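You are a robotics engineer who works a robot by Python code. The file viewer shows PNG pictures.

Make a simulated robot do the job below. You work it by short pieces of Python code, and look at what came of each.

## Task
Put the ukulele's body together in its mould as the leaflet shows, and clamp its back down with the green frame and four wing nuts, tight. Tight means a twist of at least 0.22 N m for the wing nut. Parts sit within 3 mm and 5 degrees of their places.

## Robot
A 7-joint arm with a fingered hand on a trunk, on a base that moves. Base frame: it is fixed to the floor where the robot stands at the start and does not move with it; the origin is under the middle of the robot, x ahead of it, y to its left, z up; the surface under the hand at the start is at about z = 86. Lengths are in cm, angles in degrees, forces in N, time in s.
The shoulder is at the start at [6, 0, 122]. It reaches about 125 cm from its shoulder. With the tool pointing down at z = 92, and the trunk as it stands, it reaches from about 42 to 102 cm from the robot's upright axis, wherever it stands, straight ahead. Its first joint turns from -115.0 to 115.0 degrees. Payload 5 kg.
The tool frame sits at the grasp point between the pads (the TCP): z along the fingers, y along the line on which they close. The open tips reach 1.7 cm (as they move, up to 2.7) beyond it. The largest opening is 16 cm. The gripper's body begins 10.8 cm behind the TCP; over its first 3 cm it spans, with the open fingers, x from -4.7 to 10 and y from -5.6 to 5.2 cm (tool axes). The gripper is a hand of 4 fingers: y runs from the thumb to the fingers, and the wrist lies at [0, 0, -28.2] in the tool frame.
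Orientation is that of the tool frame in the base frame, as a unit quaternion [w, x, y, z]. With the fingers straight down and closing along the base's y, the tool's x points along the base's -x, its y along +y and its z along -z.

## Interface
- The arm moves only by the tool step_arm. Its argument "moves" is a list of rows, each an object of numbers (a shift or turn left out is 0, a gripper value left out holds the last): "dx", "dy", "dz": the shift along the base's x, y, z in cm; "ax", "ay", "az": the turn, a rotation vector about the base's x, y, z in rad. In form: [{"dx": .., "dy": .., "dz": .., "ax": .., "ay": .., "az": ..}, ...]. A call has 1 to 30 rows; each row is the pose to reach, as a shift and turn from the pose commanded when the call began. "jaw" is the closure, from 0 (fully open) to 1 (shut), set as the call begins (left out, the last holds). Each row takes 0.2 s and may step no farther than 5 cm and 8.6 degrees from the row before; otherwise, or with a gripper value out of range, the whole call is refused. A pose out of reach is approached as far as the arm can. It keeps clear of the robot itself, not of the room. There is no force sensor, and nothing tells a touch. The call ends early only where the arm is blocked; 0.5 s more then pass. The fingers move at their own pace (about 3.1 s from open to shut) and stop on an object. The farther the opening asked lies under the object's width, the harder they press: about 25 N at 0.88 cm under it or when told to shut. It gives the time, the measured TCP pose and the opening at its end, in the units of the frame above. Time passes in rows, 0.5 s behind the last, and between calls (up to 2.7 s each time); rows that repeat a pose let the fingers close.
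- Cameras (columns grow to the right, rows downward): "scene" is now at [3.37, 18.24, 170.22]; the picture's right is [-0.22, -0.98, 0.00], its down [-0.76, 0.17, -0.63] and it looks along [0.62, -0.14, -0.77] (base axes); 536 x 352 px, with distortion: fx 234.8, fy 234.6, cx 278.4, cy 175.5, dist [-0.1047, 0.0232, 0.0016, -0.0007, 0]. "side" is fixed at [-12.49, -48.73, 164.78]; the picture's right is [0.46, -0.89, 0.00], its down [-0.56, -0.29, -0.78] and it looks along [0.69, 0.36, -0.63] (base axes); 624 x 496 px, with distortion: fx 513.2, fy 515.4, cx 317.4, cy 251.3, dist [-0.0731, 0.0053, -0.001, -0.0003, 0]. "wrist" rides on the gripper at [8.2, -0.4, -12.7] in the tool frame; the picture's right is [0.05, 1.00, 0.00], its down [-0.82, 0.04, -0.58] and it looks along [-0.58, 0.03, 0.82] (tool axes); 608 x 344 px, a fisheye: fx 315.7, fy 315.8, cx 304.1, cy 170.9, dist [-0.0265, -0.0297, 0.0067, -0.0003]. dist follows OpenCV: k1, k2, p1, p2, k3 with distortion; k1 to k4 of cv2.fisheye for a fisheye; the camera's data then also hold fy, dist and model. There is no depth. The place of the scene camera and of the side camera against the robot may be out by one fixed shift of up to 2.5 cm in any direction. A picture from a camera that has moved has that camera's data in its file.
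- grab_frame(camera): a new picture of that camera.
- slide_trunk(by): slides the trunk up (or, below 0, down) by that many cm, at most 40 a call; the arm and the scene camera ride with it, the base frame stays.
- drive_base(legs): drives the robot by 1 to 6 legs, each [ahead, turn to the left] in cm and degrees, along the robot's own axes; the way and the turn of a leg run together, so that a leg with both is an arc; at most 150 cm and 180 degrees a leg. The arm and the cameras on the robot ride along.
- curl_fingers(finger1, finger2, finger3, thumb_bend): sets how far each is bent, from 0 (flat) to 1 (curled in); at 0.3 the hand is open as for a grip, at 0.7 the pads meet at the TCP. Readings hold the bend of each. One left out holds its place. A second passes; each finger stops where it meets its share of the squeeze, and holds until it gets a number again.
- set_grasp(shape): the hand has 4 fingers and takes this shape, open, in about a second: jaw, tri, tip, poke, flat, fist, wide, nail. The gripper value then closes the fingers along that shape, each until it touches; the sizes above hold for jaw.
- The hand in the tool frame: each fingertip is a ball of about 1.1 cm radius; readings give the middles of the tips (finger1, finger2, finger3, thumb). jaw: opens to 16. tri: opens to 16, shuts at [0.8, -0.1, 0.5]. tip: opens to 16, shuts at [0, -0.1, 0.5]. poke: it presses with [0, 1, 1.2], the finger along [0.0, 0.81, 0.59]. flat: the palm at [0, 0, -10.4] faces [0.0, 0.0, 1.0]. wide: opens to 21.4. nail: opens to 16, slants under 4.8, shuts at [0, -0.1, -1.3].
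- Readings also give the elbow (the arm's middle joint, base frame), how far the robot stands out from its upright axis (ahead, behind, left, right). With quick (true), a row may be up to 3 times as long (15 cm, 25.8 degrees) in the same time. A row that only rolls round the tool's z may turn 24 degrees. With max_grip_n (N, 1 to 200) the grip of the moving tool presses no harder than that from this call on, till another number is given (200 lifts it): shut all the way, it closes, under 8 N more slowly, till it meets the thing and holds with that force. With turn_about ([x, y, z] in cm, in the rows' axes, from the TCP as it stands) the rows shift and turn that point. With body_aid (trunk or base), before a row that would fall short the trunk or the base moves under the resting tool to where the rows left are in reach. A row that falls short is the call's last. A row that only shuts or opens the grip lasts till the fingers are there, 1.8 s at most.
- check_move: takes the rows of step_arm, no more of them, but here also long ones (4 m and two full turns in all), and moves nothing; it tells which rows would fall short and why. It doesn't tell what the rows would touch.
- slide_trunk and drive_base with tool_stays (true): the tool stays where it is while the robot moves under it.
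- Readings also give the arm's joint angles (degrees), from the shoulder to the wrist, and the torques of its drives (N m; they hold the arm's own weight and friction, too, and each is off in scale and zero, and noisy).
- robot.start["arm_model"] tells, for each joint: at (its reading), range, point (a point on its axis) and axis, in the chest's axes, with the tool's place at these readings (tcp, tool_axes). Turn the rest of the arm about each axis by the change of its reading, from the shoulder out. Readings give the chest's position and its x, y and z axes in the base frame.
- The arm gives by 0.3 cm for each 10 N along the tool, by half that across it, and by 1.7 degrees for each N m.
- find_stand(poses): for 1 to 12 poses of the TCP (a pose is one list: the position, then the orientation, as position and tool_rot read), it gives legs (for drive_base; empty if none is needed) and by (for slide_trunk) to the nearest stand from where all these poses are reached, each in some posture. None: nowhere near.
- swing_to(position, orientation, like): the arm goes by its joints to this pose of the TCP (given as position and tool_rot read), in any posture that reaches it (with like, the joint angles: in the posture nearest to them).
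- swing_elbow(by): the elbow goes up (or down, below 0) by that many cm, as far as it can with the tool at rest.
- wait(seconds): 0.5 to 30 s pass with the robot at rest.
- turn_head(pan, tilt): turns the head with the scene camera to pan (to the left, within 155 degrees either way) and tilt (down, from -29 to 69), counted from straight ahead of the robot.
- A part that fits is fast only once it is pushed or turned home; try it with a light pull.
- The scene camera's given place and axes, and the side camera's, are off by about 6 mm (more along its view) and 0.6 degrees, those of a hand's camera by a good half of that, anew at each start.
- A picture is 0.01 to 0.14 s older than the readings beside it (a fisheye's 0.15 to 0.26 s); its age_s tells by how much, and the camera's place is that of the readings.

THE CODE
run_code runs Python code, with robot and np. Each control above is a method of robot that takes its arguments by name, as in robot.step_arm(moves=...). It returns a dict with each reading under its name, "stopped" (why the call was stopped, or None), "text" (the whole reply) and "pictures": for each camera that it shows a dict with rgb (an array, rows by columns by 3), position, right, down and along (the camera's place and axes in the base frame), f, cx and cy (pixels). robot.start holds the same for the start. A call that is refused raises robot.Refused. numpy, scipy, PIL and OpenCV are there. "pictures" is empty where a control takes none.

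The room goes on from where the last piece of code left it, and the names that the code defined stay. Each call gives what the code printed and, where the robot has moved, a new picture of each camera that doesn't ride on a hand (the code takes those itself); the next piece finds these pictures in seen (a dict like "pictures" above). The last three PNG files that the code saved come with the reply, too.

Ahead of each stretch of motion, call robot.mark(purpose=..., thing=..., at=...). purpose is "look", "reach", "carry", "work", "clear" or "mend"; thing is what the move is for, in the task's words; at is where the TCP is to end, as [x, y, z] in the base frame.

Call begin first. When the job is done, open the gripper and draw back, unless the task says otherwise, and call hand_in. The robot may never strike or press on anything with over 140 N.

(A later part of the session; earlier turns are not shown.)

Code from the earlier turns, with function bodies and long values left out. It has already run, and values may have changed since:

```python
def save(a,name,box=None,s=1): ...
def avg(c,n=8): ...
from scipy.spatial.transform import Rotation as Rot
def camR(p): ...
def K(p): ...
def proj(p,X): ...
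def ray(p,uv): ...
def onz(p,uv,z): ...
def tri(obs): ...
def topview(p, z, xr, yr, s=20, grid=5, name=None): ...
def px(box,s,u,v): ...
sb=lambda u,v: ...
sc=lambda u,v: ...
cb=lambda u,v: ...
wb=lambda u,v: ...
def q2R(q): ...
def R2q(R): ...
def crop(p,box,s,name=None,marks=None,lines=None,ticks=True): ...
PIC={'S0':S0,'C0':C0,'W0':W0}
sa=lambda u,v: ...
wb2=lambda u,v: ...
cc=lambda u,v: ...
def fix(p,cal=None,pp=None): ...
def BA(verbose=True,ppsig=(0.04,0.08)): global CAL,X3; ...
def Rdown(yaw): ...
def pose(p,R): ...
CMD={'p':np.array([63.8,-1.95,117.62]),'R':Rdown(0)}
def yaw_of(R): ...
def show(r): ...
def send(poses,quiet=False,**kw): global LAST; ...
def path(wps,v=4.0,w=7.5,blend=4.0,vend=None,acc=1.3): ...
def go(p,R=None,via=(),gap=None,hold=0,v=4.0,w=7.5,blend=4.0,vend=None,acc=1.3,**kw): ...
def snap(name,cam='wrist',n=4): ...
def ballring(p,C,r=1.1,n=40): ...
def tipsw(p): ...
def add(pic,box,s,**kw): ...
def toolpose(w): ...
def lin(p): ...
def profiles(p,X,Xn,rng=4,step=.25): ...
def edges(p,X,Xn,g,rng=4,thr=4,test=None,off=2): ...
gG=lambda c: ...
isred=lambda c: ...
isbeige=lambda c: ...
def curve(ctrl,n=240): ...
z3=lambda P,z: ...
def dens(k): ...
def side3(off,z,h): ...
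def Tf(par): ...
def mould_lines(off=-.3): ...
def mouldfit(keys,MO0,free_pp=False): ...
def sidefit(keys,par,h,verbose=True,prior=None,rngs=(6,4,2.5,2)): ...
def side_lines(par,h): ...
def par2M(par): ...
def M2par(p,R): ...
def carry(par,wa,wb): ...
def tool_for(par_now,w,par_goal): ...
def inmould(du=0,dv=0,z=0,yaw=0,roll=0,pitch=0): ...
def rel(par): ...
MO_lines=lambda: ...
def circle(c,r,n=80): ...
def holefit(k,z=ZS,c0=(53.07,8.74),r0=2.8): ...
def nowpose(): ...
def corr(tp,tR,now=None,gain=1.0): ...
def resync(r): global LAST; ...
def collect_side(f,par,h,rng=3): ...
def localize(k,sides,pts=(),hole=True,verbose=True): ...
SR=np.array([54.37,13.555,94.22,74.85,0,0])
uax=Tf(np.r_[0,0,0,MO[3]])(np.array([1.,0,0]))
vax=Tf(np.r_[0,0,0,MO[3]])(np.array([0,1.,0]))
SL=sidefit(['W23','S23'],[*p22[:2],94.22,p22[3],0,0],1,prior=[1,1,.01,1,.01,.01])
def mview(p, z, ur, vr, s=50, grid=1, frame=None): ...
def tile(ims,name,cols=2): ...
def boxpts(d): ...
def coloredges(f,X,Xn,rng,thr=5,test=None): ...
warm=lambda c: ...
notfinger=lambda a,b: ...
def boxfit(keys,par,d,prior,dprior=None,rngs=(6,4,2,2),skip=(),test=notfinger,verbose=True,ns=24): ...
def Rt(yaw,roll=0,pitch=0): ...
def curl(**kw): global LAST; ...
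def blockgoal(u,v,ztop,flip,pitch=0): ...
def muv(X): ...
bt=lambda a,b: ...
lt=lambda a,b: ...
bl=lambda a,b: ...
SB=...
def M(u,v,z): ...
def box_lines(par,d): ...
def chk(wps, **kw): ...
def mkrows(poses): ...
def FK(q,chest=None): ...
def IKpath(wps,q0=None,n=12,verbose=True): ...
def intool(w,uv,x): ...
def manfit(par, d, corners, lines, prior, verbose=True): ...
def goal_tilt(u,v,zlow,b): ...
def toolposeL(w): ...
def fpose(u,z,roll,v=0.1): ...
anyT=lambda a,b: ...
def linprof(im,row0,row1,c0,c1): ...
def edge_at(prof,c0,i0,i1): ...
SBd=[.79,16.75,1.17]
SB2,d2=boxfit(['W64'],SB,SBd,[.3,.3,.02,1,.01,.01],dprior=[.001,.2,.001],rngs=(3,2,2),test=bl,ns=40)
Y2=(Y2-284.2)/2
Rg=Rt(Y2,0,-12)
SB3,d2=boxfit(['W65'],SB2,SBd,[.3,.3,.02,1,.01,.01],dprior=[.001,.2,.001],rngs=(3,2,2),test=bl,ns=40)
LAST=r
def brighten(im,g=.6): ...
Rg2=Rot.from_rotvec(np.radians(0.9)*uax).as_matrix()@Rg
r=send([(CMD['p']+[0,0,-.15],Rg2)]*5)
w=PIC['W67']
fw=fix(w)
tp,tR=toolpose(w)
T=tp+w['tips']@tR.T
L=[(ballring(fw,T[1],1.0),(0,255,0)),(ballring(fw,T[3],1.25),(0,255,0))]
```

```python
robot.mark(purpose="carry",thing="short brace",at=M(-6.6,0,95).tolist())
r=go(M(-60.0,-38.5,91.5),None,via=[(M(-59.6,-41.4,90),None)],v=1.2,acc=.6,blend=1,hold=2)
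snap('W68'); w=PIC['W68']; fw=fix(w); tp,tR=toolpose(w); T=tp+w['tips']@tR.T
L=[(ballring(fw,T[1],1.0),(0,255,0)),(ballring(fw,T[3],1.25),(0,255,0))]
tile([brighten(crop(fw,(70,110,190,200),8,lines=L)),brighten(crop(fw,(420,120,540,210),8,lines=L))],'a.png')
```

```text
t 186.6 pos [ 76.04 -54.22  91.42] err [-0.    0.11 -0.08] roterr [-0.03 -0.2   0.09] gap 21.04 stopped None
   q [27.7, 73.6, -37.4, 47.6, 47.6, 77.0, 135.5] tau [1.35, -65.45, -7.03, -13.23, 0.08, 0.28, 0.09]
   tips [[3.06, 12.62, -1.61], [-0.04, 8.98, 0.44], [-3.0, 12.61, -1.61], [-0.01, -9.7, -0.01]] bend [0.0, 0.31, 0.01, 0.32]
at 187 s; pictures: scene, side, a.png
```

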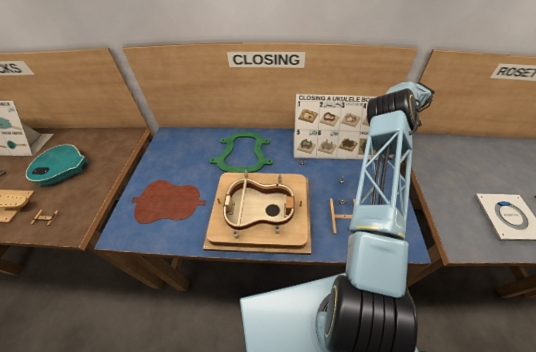

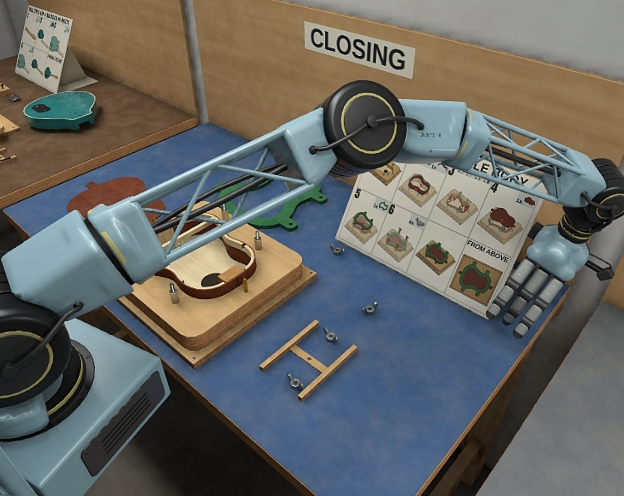

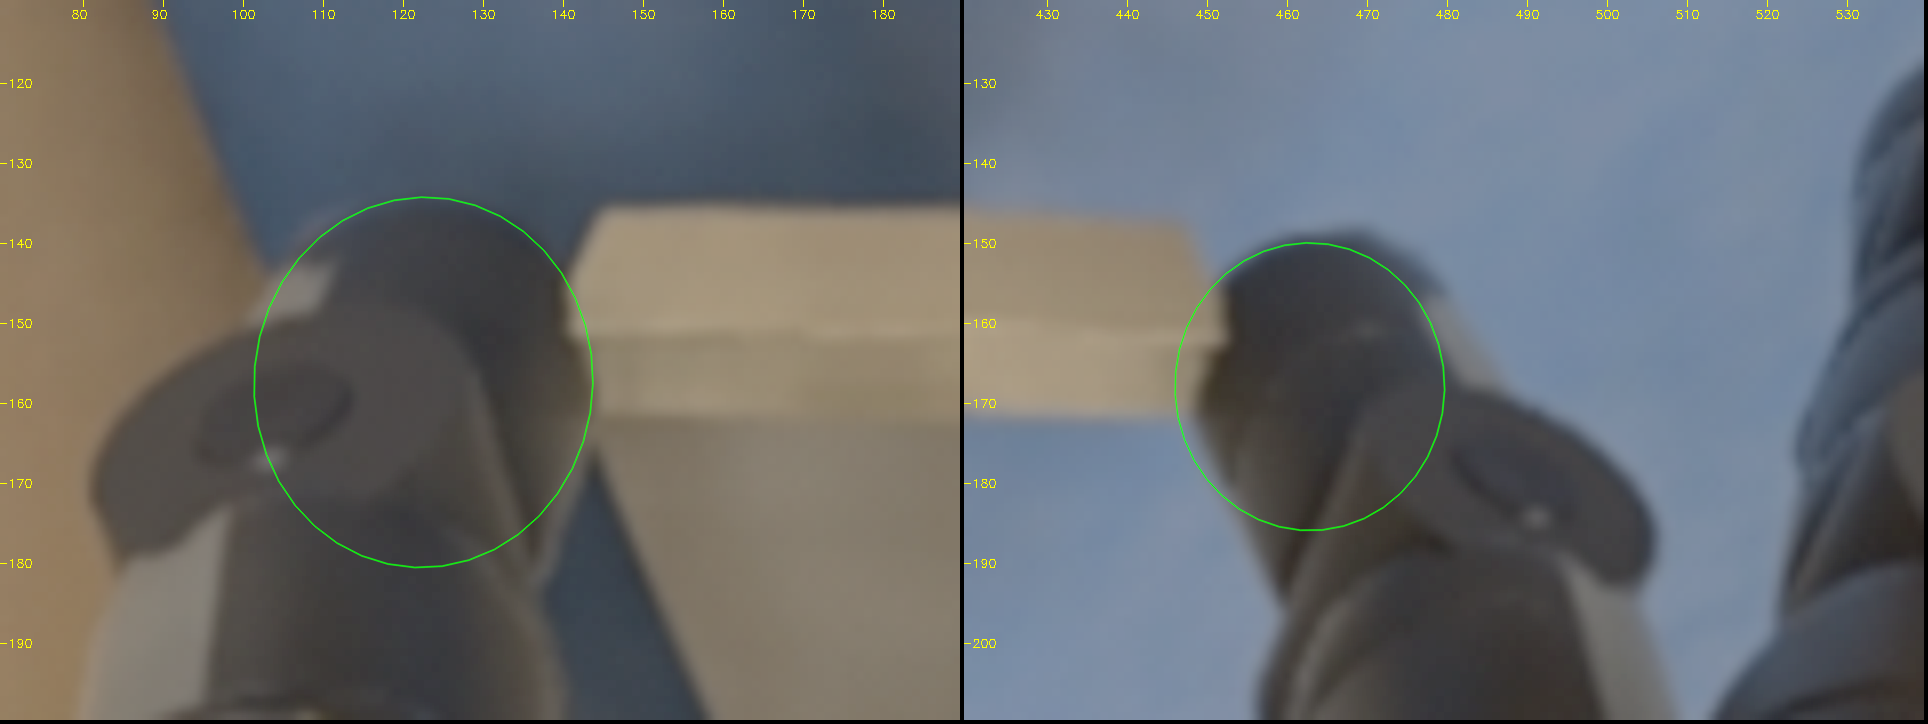

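```python
w=PIC['W68']
for n,uv in dict(th_d=(103,161),th_out=(81,170),th_low=(112,148.5),f_d=(488,179),f_out=(505.5,187)).items(): print(n,intool(w,uv,1.25 if n[0]=='t' else 1.1))
g=carry(SB3,PIC['W67'],w); g[:3]+=-.3*vax
HS=manfit(g,SBd,[('W68',2,(140.6,151.3),.5),('W68',6,(145,135.6),.5),('W68',3,(452.5,162.5),.5),('W68',7,(447.3,147.6),.5)],[('W68',0,1,(150,161.8),.5),('W68',0,1,(445,172),.5)],np.array([.3,.3,.15,1,1,3]))
tp,tR=toolpose(w); p,R=par2M(HS); print(rel(HS),'in tool',tR.T@(p-tp), tR.T@R)
GS=inmould(-6.6,0,95.42+1.0,0,0,0); tp,tR=tool_for(HS,w,GS); print(muv(tp), np.degrees(Rot.from_matrix(tR@CMD['R'].T).as_rotvec()))
wps=[(M(-60,-20,94),None),(M(-30,-3,101.5),None),(tp+[0,0,4],tR),(tp,tR),(tp-[0,0,1.3],tR)]
r=chk(wps); _=IKpath(wps)
crop(fix(PIC['S59']),(160,275,190,310),25,'a.png',marks=[M(-7.55,11.41,z) for z in(91.77,94.25,96.53)])
```

```text
th_d [ 1.25 -9.29 -2.24]
th_out [  1.25 -10.23  -3.03]
th_low [ 1.25 -9.37 -1.14]
f_d [ 1.1   8.87 -2.14]
f_out [ 1.1   9.68 -2.74]
[-2.3  0.3  2.4  0.3  0.9  0.7 -1.  -0.6 -0.4 -0.1 -0.3  0.   0.1 -0.5 -0.4  1. ]
[-59.62 -38.54  -0.57  -0.17  -0.56   2.98] in tool [-0.1  -0.13  0.38] [[-0.97 -0.01 -0.26]
 [-0.01  1.    0.02]
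 [ 0.26  0.03 -0.97]]
[-6.8   0.12 96.76] [ 3.15 -0.36  0.33]
5 every row is in reach
fingertips at the last pose, as now bent (base frame): [[39.5, 6.9, 96.5], [43.8, 9.4, 95.2], [40.9, 12.5, 98.1], [61.9, 4.7, 95.3]]
[ 23.  56. -39.  88.  47.  63. 115.] elbow [ 45. -19. 148.]
[ -9.  27. -43. 131.  46.  43. 126.] elbow [ 32.   1. 165.]
[-30.  24. -35. 134.  54.  36. 146.] elbow [ 28.  10. 167.]
[-26.  28. -30. 135.  61.  34. 138.] elbow [ 31.  10. 164.]
[-25.  30. -29. 135.  64.  33. 135.] elbow [ 33.  10. 164.]
at 187 s; pictures: scene, side, a.png
```

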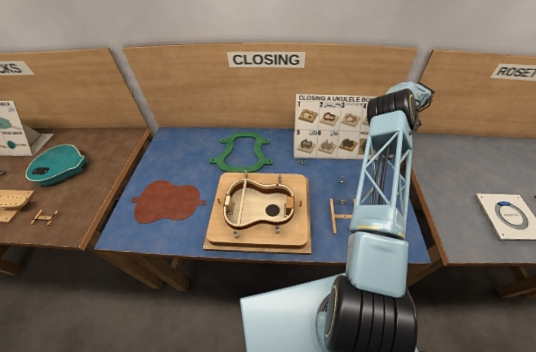

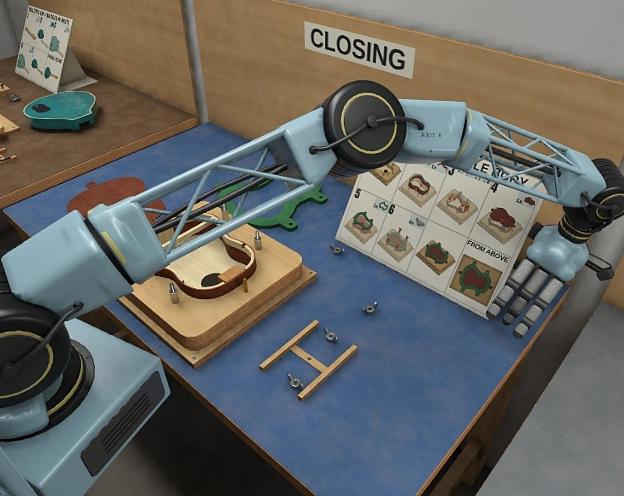

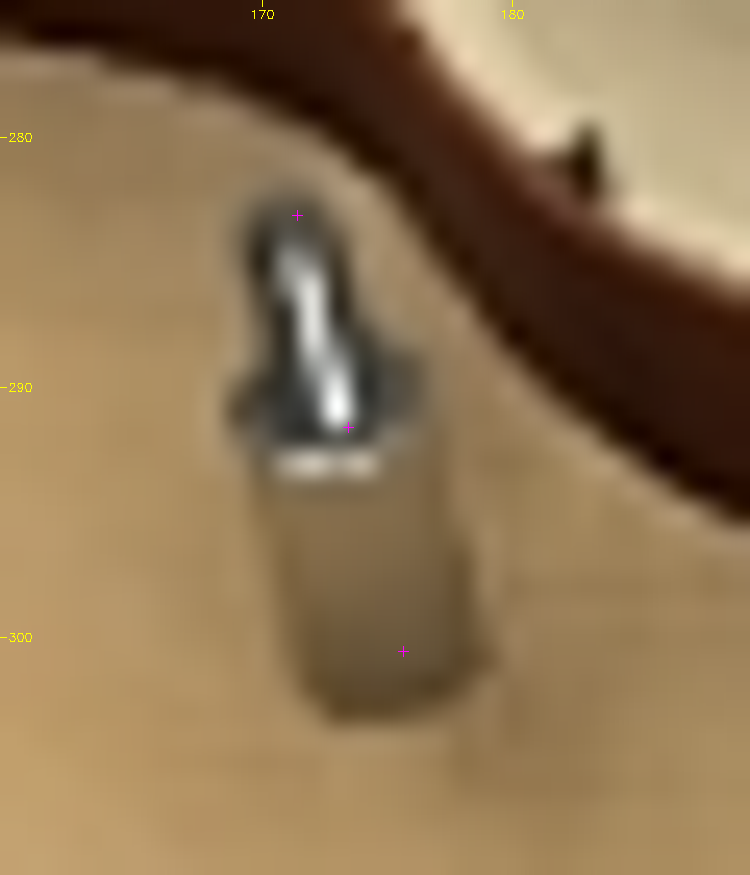

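```python
Rs=CMD['R'].copy()
via=[(M(-60,-19,95),None),(M(-30,-2,101.5),None),(M(-8.5,0.1,101),None)]
r=go(M(-6.75,0.12,96.8),None,via=via,v=4,blend=5,vend=.6,hold=2)
snap('W69'); snap('S69','side'); w=PIC['W69']; localize('W69',[(SR,-1),(SL,1)]); tp,tR=toolposeL(w); print(muv(tp),muv(CMD['p']),np.degrees(Rot.from_matrix(tR@CMD['R'].T).as_rotvec()))
fw=fix(w); crop(fw,(0,0,608,344),2.8,'a.png',lines=side_lines(SR,-1)[:2]+side_lines(SL,1)[:2])
tile([brighten(crop(fw,(90,100,200,190),8)),brighten(crop(fw,(400,110,510,200),8))],'b.png')
```

```text
t 192.1 pos [52.26  7.18 96.77] err [-0.21  0.1  -0.03] roterr [-0.12 -0.28  0.25] gap 21.03 stopped None
   q [-29.4, 28.1, -31.7, 134.5, 57.2, 31.6, 143.5] tau [0.23, -31.57, -2.8, -6.85, 0.09, 0.14, -0.01]
   tips [[3.06, 12.62, -1.61], [-0.04, 8.98, 0.44], [-3.0, 12.61, -1.61], [-0.03, -9.71, 0.08]] bend [0.0, 0.31, 0.01, 0.32]
pp W69 [ 0.06 -0.17 -0.3   0.37  0.03 -0.16] 888 0.5625313356551332
[-6.74  0.18 96.47] [-6.75  0.12 96.8 ] [0.41 0.08 0.08]
at 192 s; pictures: scene, side, a.png, b.png
```

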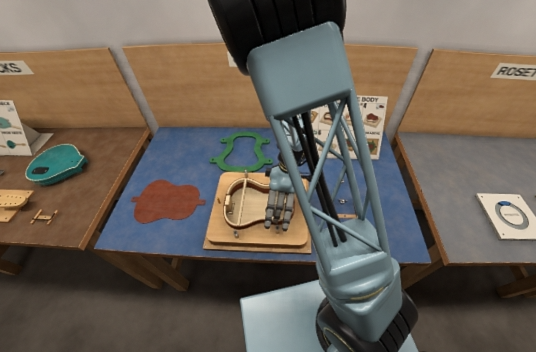

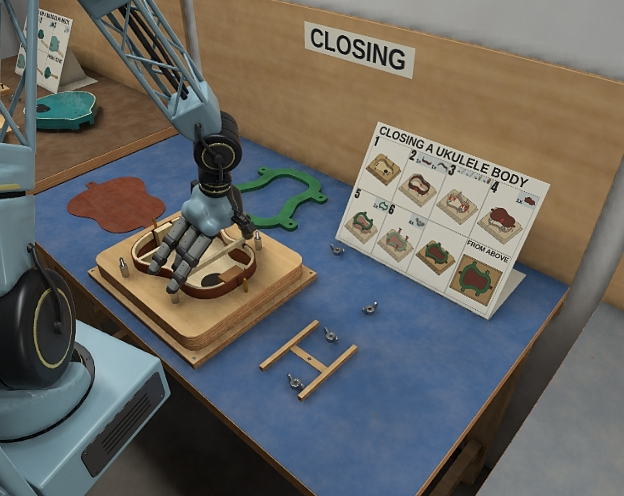

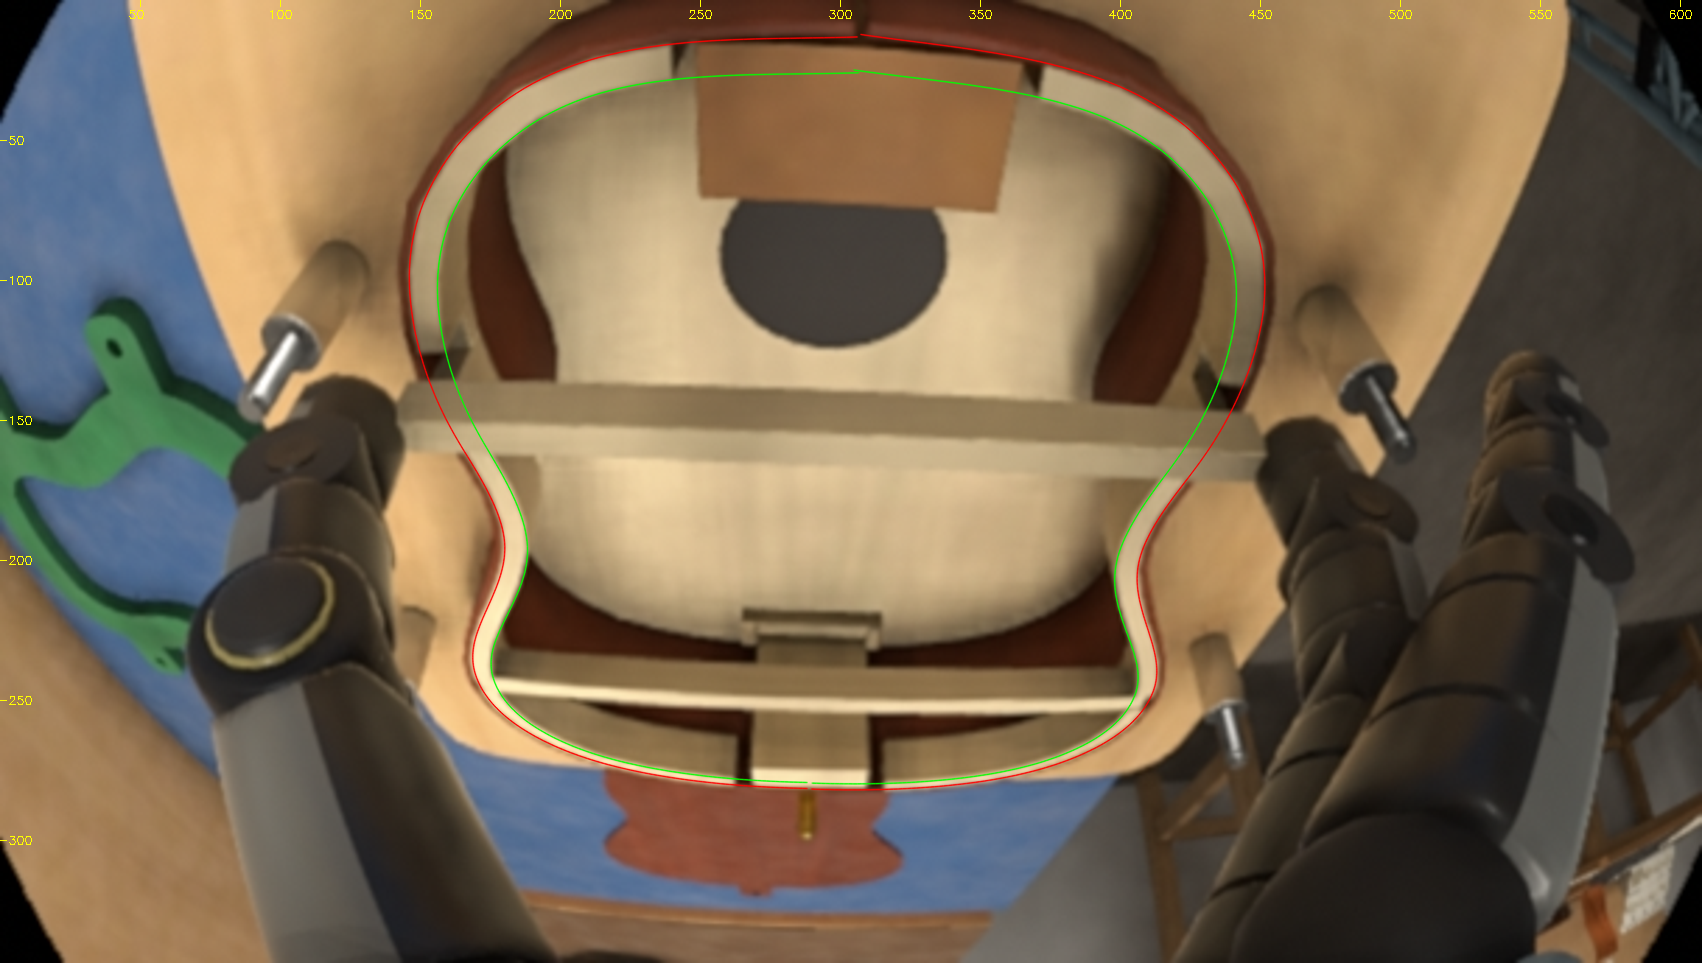

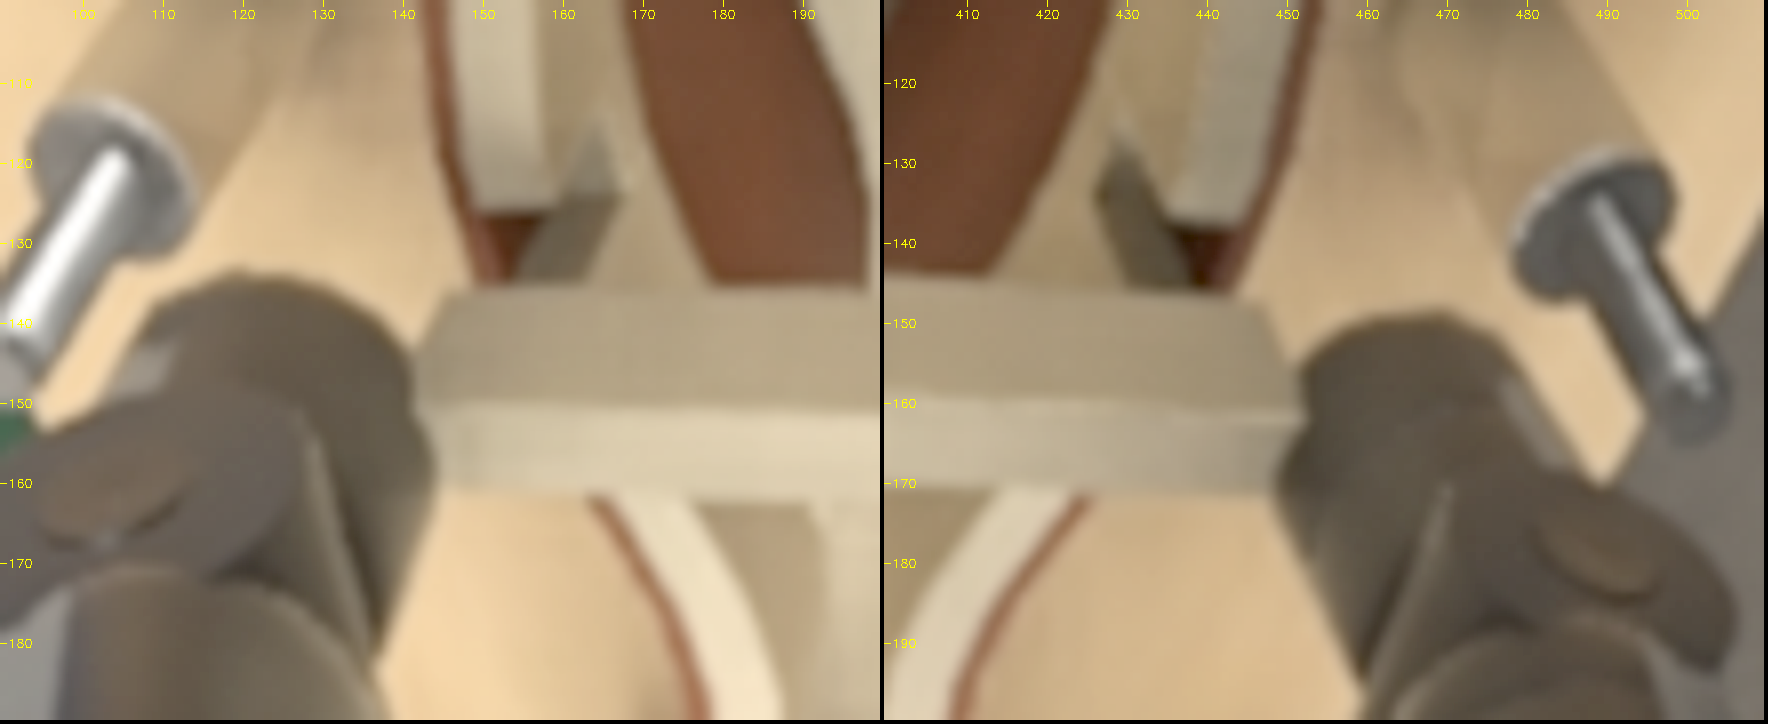

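```python
w=PIC['W69']; fw=fix(w)
nl=onz(fw,(149.0,126.5),94.22); nr=onz(fw,(444.1,137.9),94.27); print(muv(nl),muv(nr),np.linalg.norm(nl-nr))
g=carry(HS,PIC['W68'],toolposeL(w)); g[5]=0; print(rel(g))
for Ln in (16.6,16.75,16.9):
    d=[.79,Ln,1.17]
    H=manfit(g,d,[('W69',2,(141.3,150.8),.5),('W69',6,(145.2,136.3),.5),('W69',3,(452.3,162.3),.5),('W69',7,(446.6,147.8),.5)],[('W69',0,1,(150,161.2),.5),('W69',0,1,(445,171.6),.5),('W69',6,7,(190,135.5),.5),('W69',6,7,(410,144),.5)],np.array([1,1,1,1,1,3]))
    P=Tf(H)(boxpts(d)); print(Ln,rel(H),muv(P[6]),muv(P[7]))
```

```text
[-7.03 -8.44 94.22] [-7.09  8.44 94.27] 16.88435661852402
[-6.55  0.06  4.35 -0.26 -0.29  0.  ]
[-2.7  0.6  3.  -1.7  0.6  0.3 -0.7 -1.5  0.6  0.2 -0.5 -0.9 -0.  -0.1  0.1 -0.3 -0.3  0.6]
16.6 [-6.63  0.09  4.41 -0.53 -0.58  1.94] [-7.14 -8.22 95.11] [-6.99  8.38 94.94]
[-2.7  0.6  2.9 -1.5  0.5  0.3 -0.6 -1.4  0.3 -0.  -0.7 -1.1 -0.   0.  -0.  -0.3 -0.3  0.7]
16.75 [-6.53  0.09  4.31 -0.54 -0.59  2.21] [-7.05 -8.29 95.01] [-6.9   8.46 94.84]
[-2.6  0.6  2.8 -1.4  0.5  0.3 -0.5 -1.3  0.  -0.3 -0.8 -1.2 -0.   0.1 -0.1 -0.3 -0.3  0.8]
16.9 [-6.44  0.1   4.21 -0.56 -0.6   2.47] [-6.96 -8.36 94.91] [-6.8   8.54 94.74]
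at 192 s; pictures: none, as the robot has not moved
```

```python
Rs2=Rot.from_rotvec(np.radians(.55)*uax).as_matrix()@Rot.from_euler('z',.7,degrees=True).as_matrix()@Rs
r=go(M(-6.95,0.04,96.05),Rs2,v=.4,hold=2)
def look_notch(k):
    snap(k); w=PIC[k]; localize(k,[(SR,-1),(SL,1)]); tp,tR=toolposeL(w); print(muv(tp),muv(CMD['p']),np.degrees(Rot.from_matrix(tR@CMD['R'].T).as_rotvec()))
    fw=fix(w); tile([brighten(crop(fw,(125,115,175,170),17)),brighten(crop(fw,(418,125,468,180),17))],'b.png')
look_notch('W70')
```

```text
t 193.2 pos [52.59  6.99 96.05] err [0.1  0.12 0.  ] roterr [-0.01 -0.07 -0.05] gap 21.03 stopped None
   q [-28.6, 29.2, -31.2, 134.0, 57.6, 32.0, 142.4] tau [0.14, -32.77, -3.41, -6.79, 0.15, 0.21, -0.03]
   tips [[3.06, 12.62, -1.61], [-0.04, 8.98, 0.44], [-3.0, 12.61, -1.61], [-0.03, -9.71, 0.08]] bend [0.0, 0.31, 0.01, 0.32]
pp W70 [-0.01 -0.12 -0.38  0.36  0.08 -0.13] 893 0.5473417694484011
[-6.9   0.03 95.75] [-6.95  0.04 96.05] [ 0.36  0.07 -0.13]
at 193 s; pictures: scene, side, b.png
```

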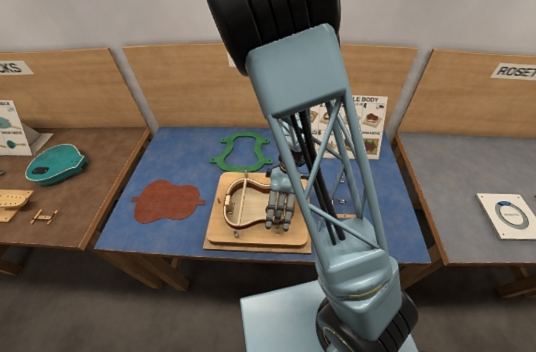

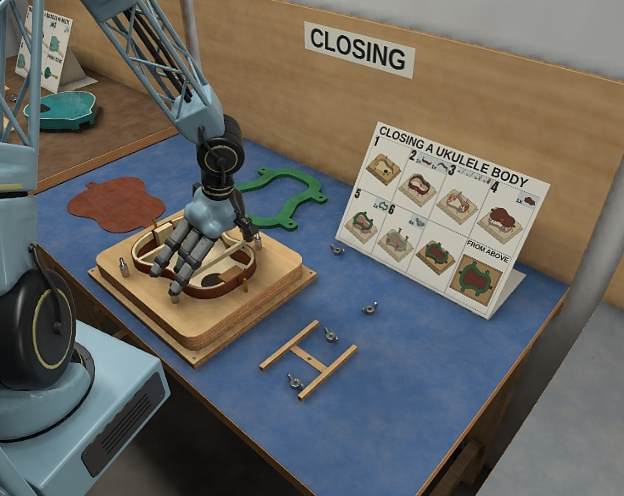

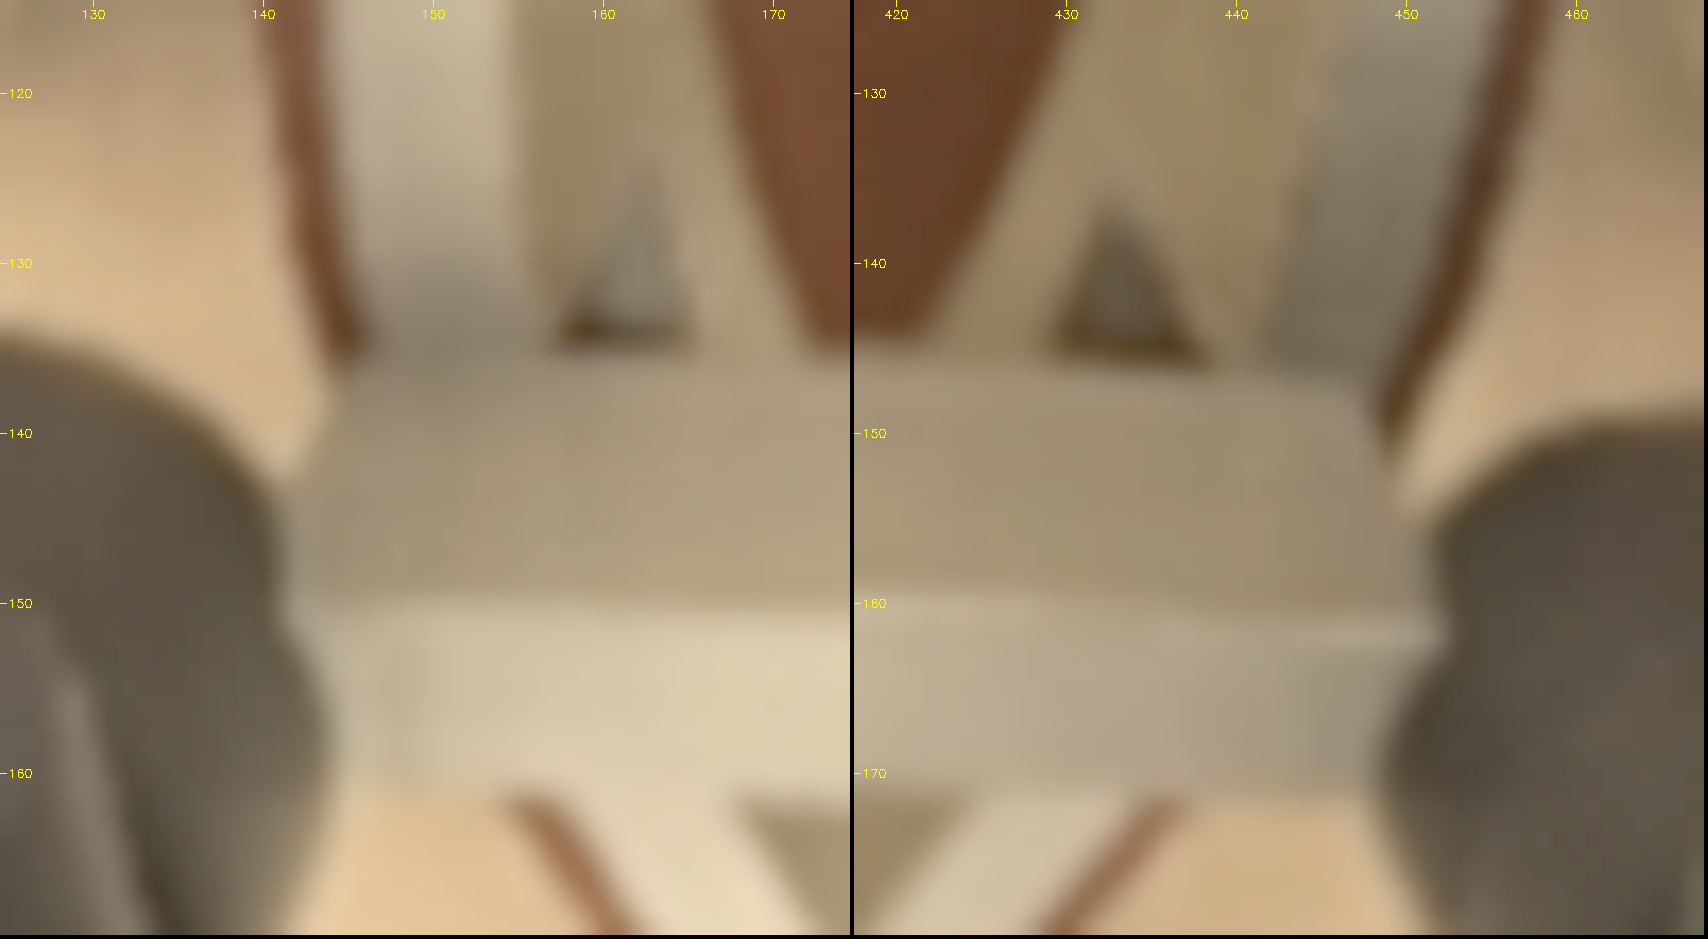

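```python
fw=fix(PIC['W70']); print(proj(fw,nl),proj(fw,nr))
for z in (94.25,94.4,94.55):
    a=onz(fw,(144.8,136.2),z-.03); b=onz(fw,(447.1,147.6),z+.02); print(z,muv(a),muv(b),np.linalg.norm(a-b))
# lengths measured lying on the table
for k in ['W64','W65']:
    f=fix(PIC[k]); print(k, f['position'][2])
f=fix(PIC['W65']); 
for dz in (0,.15,.3): print(dz,np.linalg.norm(onz(f,(142.3,148.8),87.2+dz)-onz(f,(456.6,163),87.2+dz)))
f=fix(PIC['W64']); crop(f,(150,95,180,130),25,'a.png'); crop(f,(412,108,442,143),25,'b.png')
```

```text
[146.87 137.17] [448.21 148.74]
94.25 [-7.1  -8.56 94.22] [-7.17  8.33 94.27] 16.88525272450012
94.4 [-7.24 -8.46 94.37] [-7.31  8.21 94.42] 16.674012768373796
94.55 [-7.37 -8.36 94.52] [-7.44  8.1  94.57] 16.46277285564494
W64 101.88293386423037
W65 98.2633498534597
0 17.015684731732215
0.15 16.784981306136228
0.3 16.554277880540255
at 193 s; pictures: a.png, b.png
```

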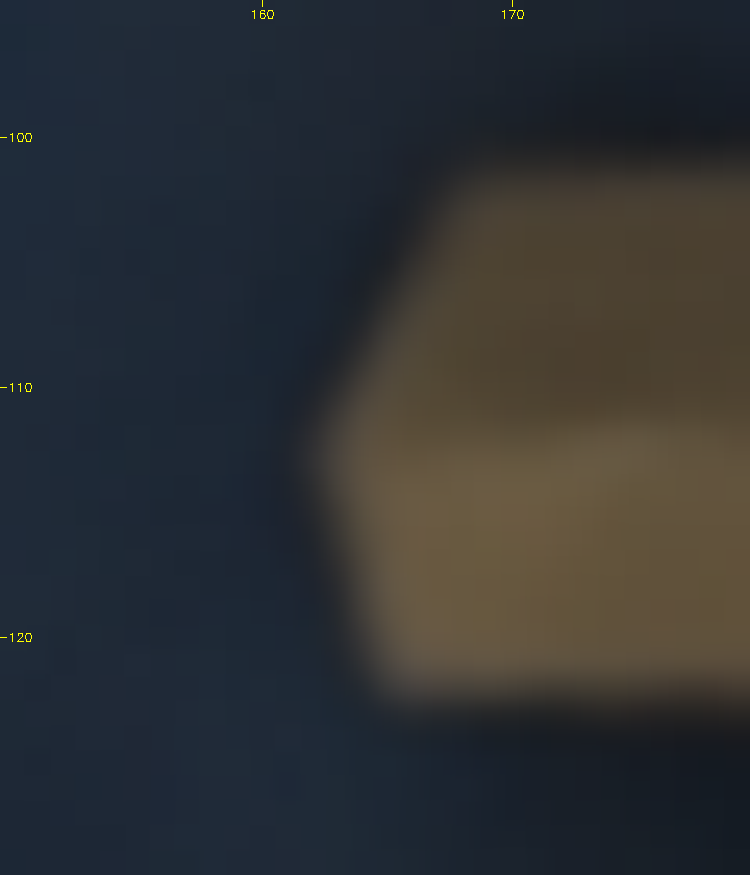

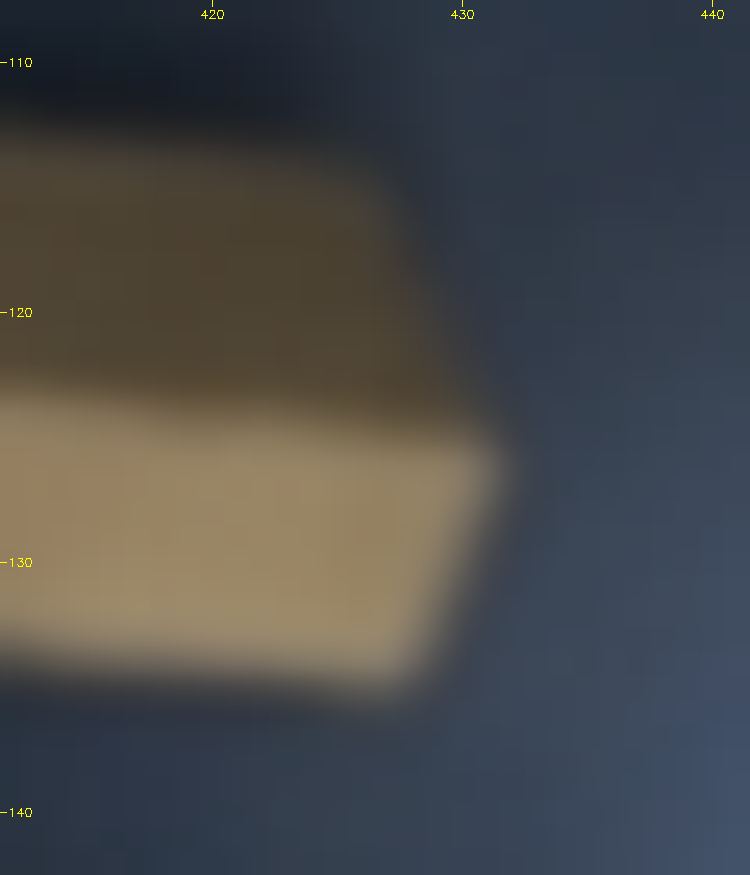

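```python
ps=[(M(u,v,z),Rs2) for u,v,z in[(-6.86,.16,95.92),(-6.76,.16,95.78),(-6.72,.16,95.68),(-6.62,.16,95.66),(-6.56,.16,95.64),(-6.56,.16,95.64),(-6.56,.16,95.64)]]
r=send(ps)
look_notch('W71')
```

```text
t 195.1 pos [52.38  7.28 95.6 ] err [-0.1   0.   -0.04] roterr [-0.01 -0.07 -0.05] gap 21.0 stopped None
   q [-28.5, 29.5, -30.6, 134.0, 58.4, 31.6, 142.1] tau [0.42, -33.52, -2.56, -6.44, 0.14, 0.21, 0.03]
   tips [[3.06, 12.62, -1.61], [-0.03, 8.95, 0.37], [-3.0, 12.61, -1.61], [-0.03, -9.67, 0.2]] bend [0.0, 0.3, 0.01, 0.32]
pp W71 [ 0.06 -0.14 -0.32  0.38  0.1  -0.11] 897 0.5637539180370578
[-6.6   0.17 95.41] [-6.56  0.16 95.64] [ 0.37  0.02 -0.2 ]
at 195 s; pictures: scene, side, b.png
```

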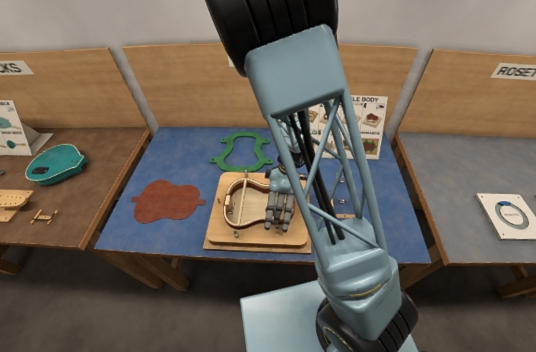

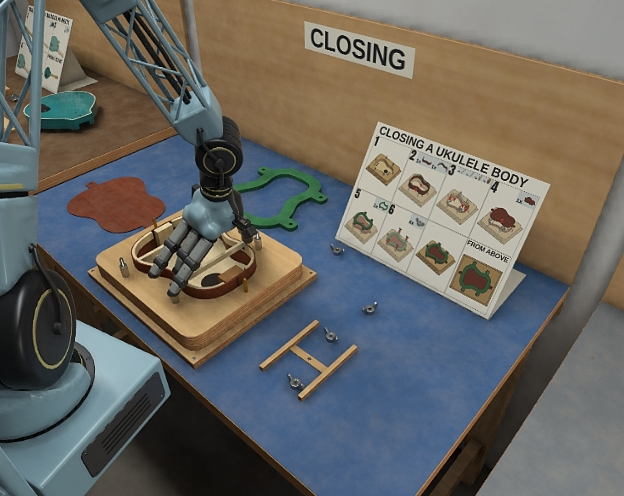

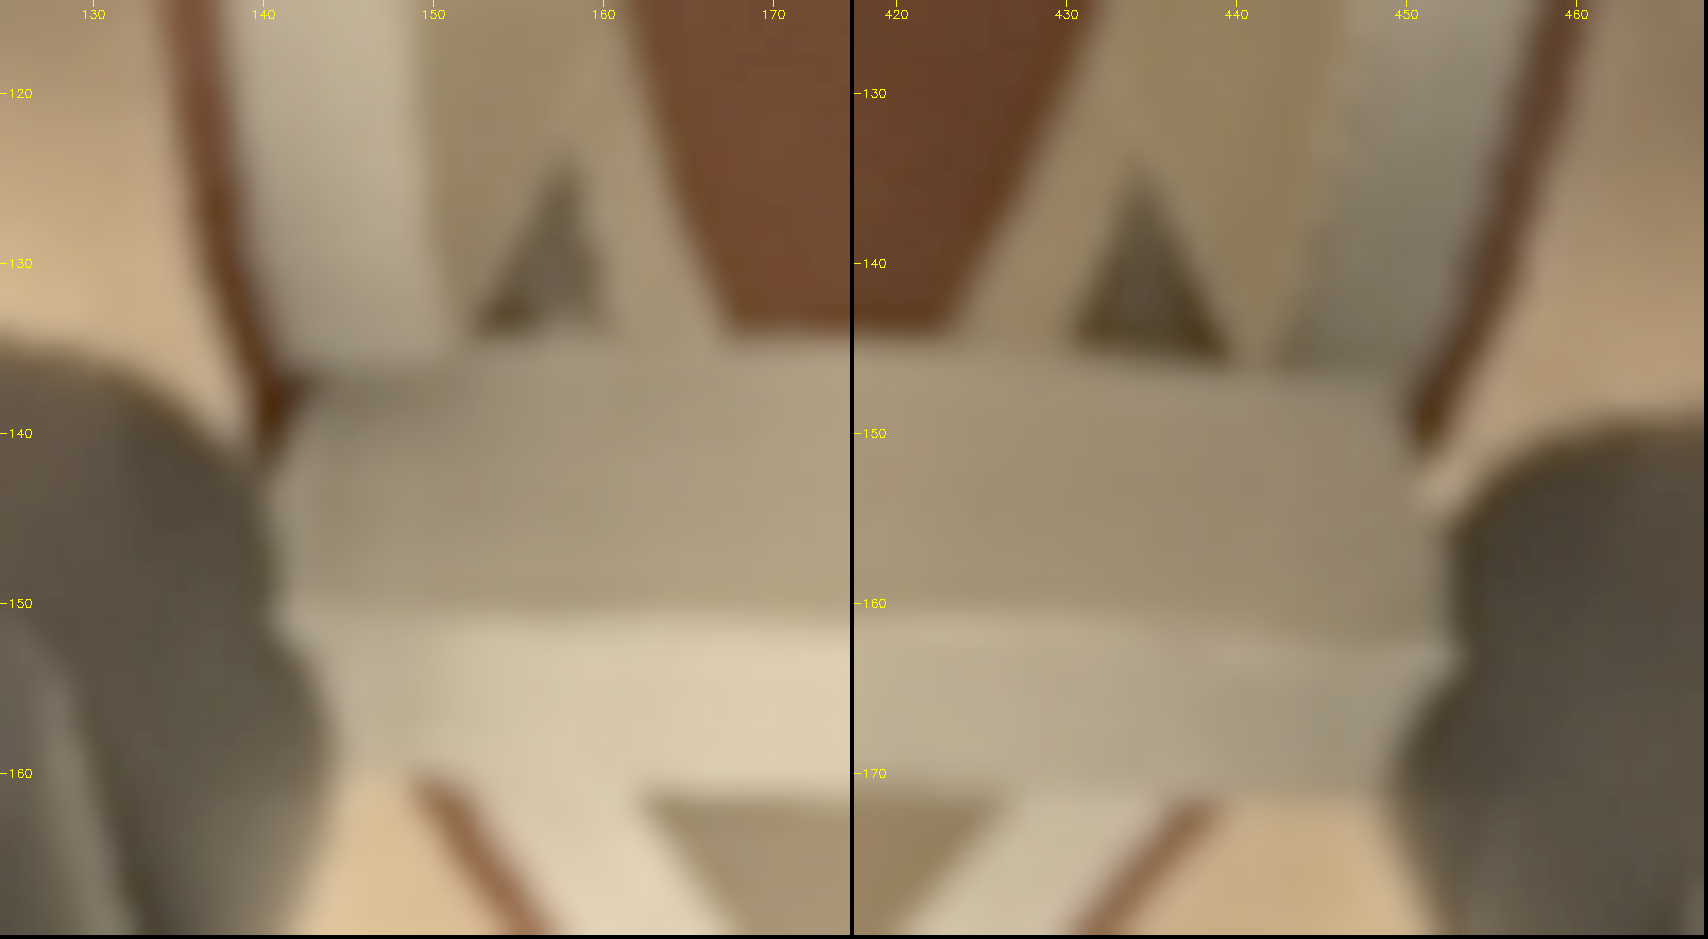

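```python
Rs3=Rot.from_rotvec(np.radians(-2.0)*vax).as_matrix()@Rot.from_euler('z',-.35,degrees=True).as_matrix()@Rs2
print(Rs3[:,2]@uax,Rs2[:,2]@uax)
Rl=Rot.from_rotvec(np.radians(.3)*uax).as_matrix()@Rs3
ps=[(M(-6.54,.15,95.70),Rl),(M(-6.51,.15,95.68),Rl),(M(-6.51,.15,95.58),Rs3),(M(-6.53,.15,95.48),Rs3)]+[(M(-6.54,.15,95.45),Rs3)]*3
r=send(ps)
look_notch('W72')
```

```text
0.24185099496999463 0.2076808505618681
t 196.6 pos [52.51  7.33 95.53] err [0.02 0.03 0.08] roterr [ 0.05 -0.04  0.17] gap 21.0 stopped None
   q [-26.1, 29.5, -29.0, 134.3, 61.1, 32.1, 138.7] tau [0.25, -33.27, -2.83, -5.79, 0.14, 0.42, -0.08]
   tips [[3.06, 12.62, -1.61], [-0.03, 8.95, 0.37], [-3.0, 12.61, -1.61], [-0.03, -9.67, 0.2]] bend [0.0, 0.3, 0.01, 0.32]
pp W72 [-0.06 -0.15 -0.31  0.38  0.09 -0.09] 880 0.5257708320305436
[-6.51  0.11 95.27] [-6.54  0.15 95.45] [0.39 0.13 0.03]
at 197 s; pictures: scene, side, b.png
```

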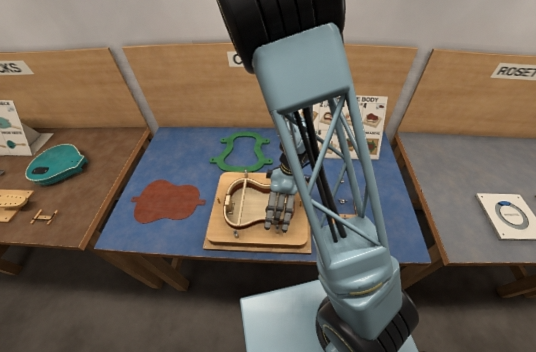

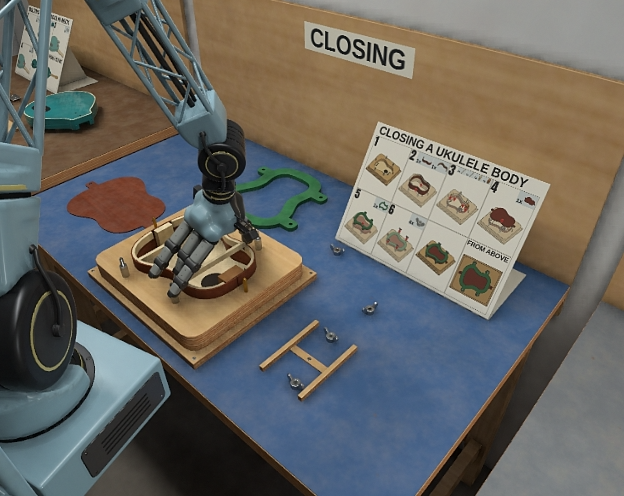

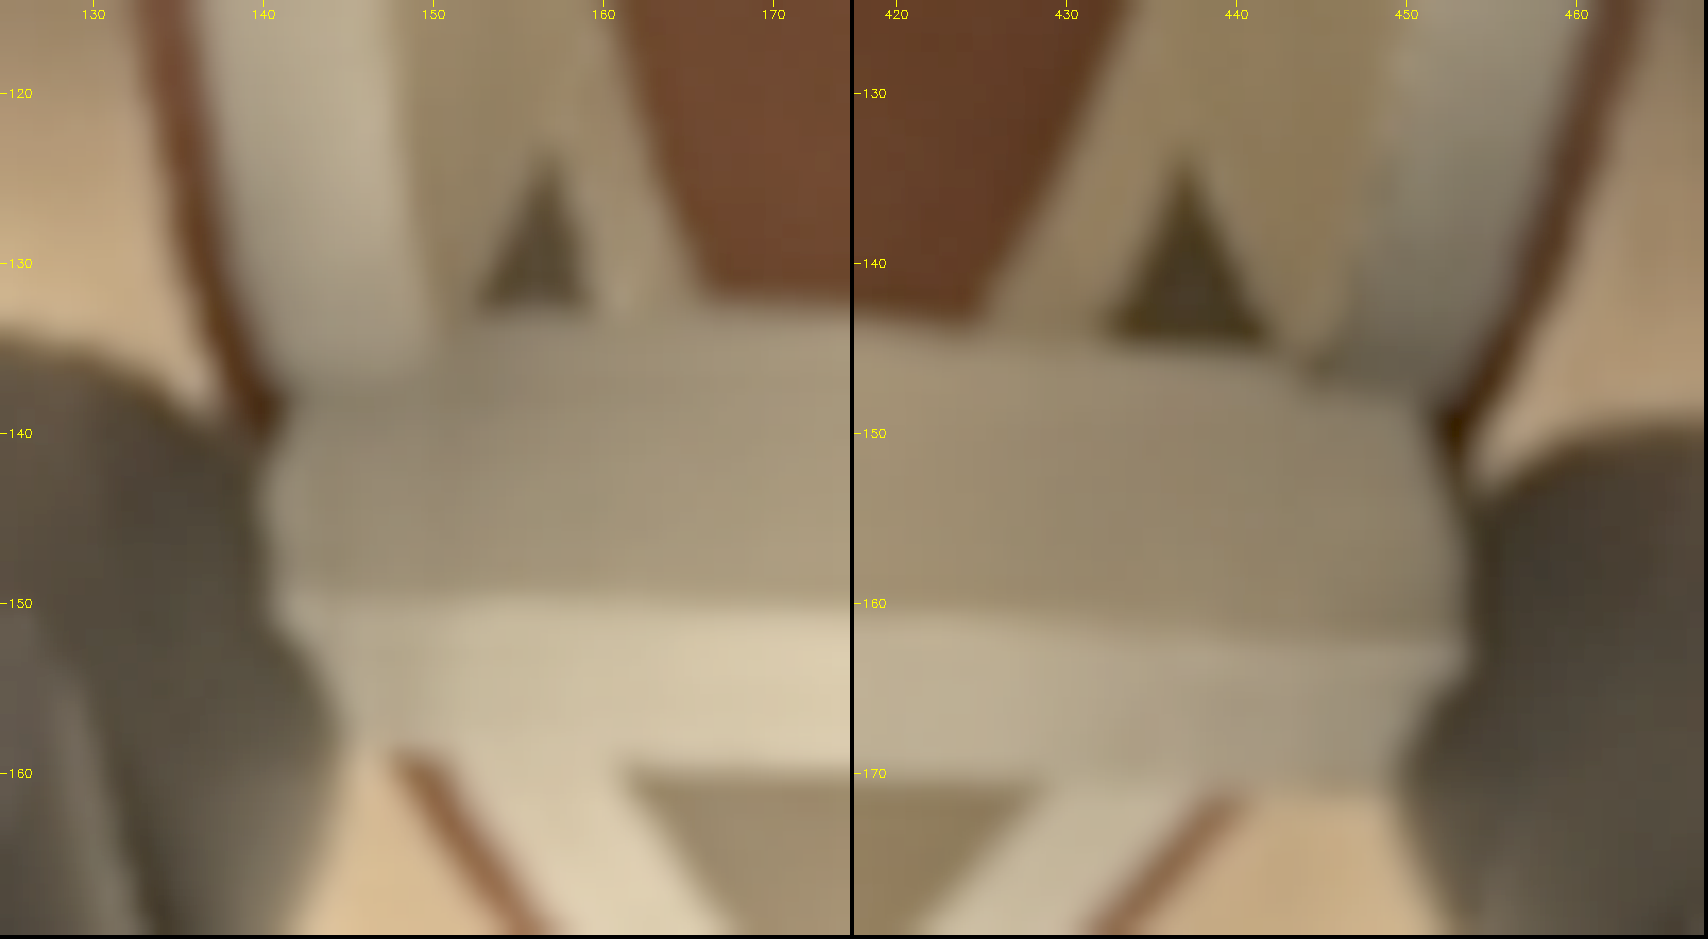

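```python
Rd=Rot.from_rotvec(np.radians(-.4)*uax).as_matrix()@Rs3
r=send([(M(-6.6,.15,95.4),Rd),(M(-6.63,.15,95.36),Rd)])
robot.mark(purpose="clear",thing="short brace",at=M(-6.6,0,100).tolist())
r=robot.curl_fingers(finger2=0.255,thumb_bend=0.245); LAST=r; show(r)
r=send([(CMD['p'],CMD['R'])]*3)
look_notch('W73')
```

```text
t 197.2 pos [52.49  7.3  95.39] err [0.02 0.09 0.03] roterr [-0.   -0.19  0.03] gap 21.0 stopped None
   q [-25.7, 29.4, -28.7, 134.6, 62.0, 31.4, 137.6] tau [0.33, -32.15, -3.72, -6.8, -0.09, 0.31, 0.03]
   tips [[3.06, 12.62, -1.61], [-0.03, 9.12, 0.34], [-3.0, 12.61, -1.61], [-0.03, -9.67, 0.2]] bend [0.0, 0.3, 0.01, 0.32]
t 198.5 pos [52.46  7.42 95.38] err [-0.01  0.21  0.02] roterr [0.03 0.1  0.31] gap 21.36 stopped None
   q [-25.8, 29.6, -28.8, 134.5, 61.5, 31.9, 138.1] tau [1.28, -33.23, -4.19, -9.48, 0.33, -0.86, 0.03]
   tips [[3.06, 12.62, -1.61], [0.03, 9.48, 0.28], [-3.0, 12.61, -1.61], [0.01, -10.0, -0.07]] bend [0.0, 0.27, 0.01, 0.31]
t 199.2 pos [52.49  7.42 95.37] err [0.02 0.21 0.01] roterr [-0.14 -0.03  0.2 ] gap 21.28 stopped None
   q [-25.8, 29.5, -28.7, 134.6, 61.8, 31.7, 137.8] tau [1.98, -33.49, -4.2, -8.41, 0.23, -0.63, -0.01]
   tips [[3.06, 12.62, -1.61], [0.03, 9.48, 0.28], [-3.0, 12.61, -1.61], [0.01, -10.0, -0.07]] bend [0.0, 0.27, 0.01, 0.31]
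pp W73 [ 0.15 -0.13 -0.38  0.37  0.22 -0.1 ] 880 0.5858409902622663
[-6.59  0.22 95.15] [-6.63  0.15 95.36] [0.38 0.34 0.11]
at 199 s; pictures: scene, side, b.png
```

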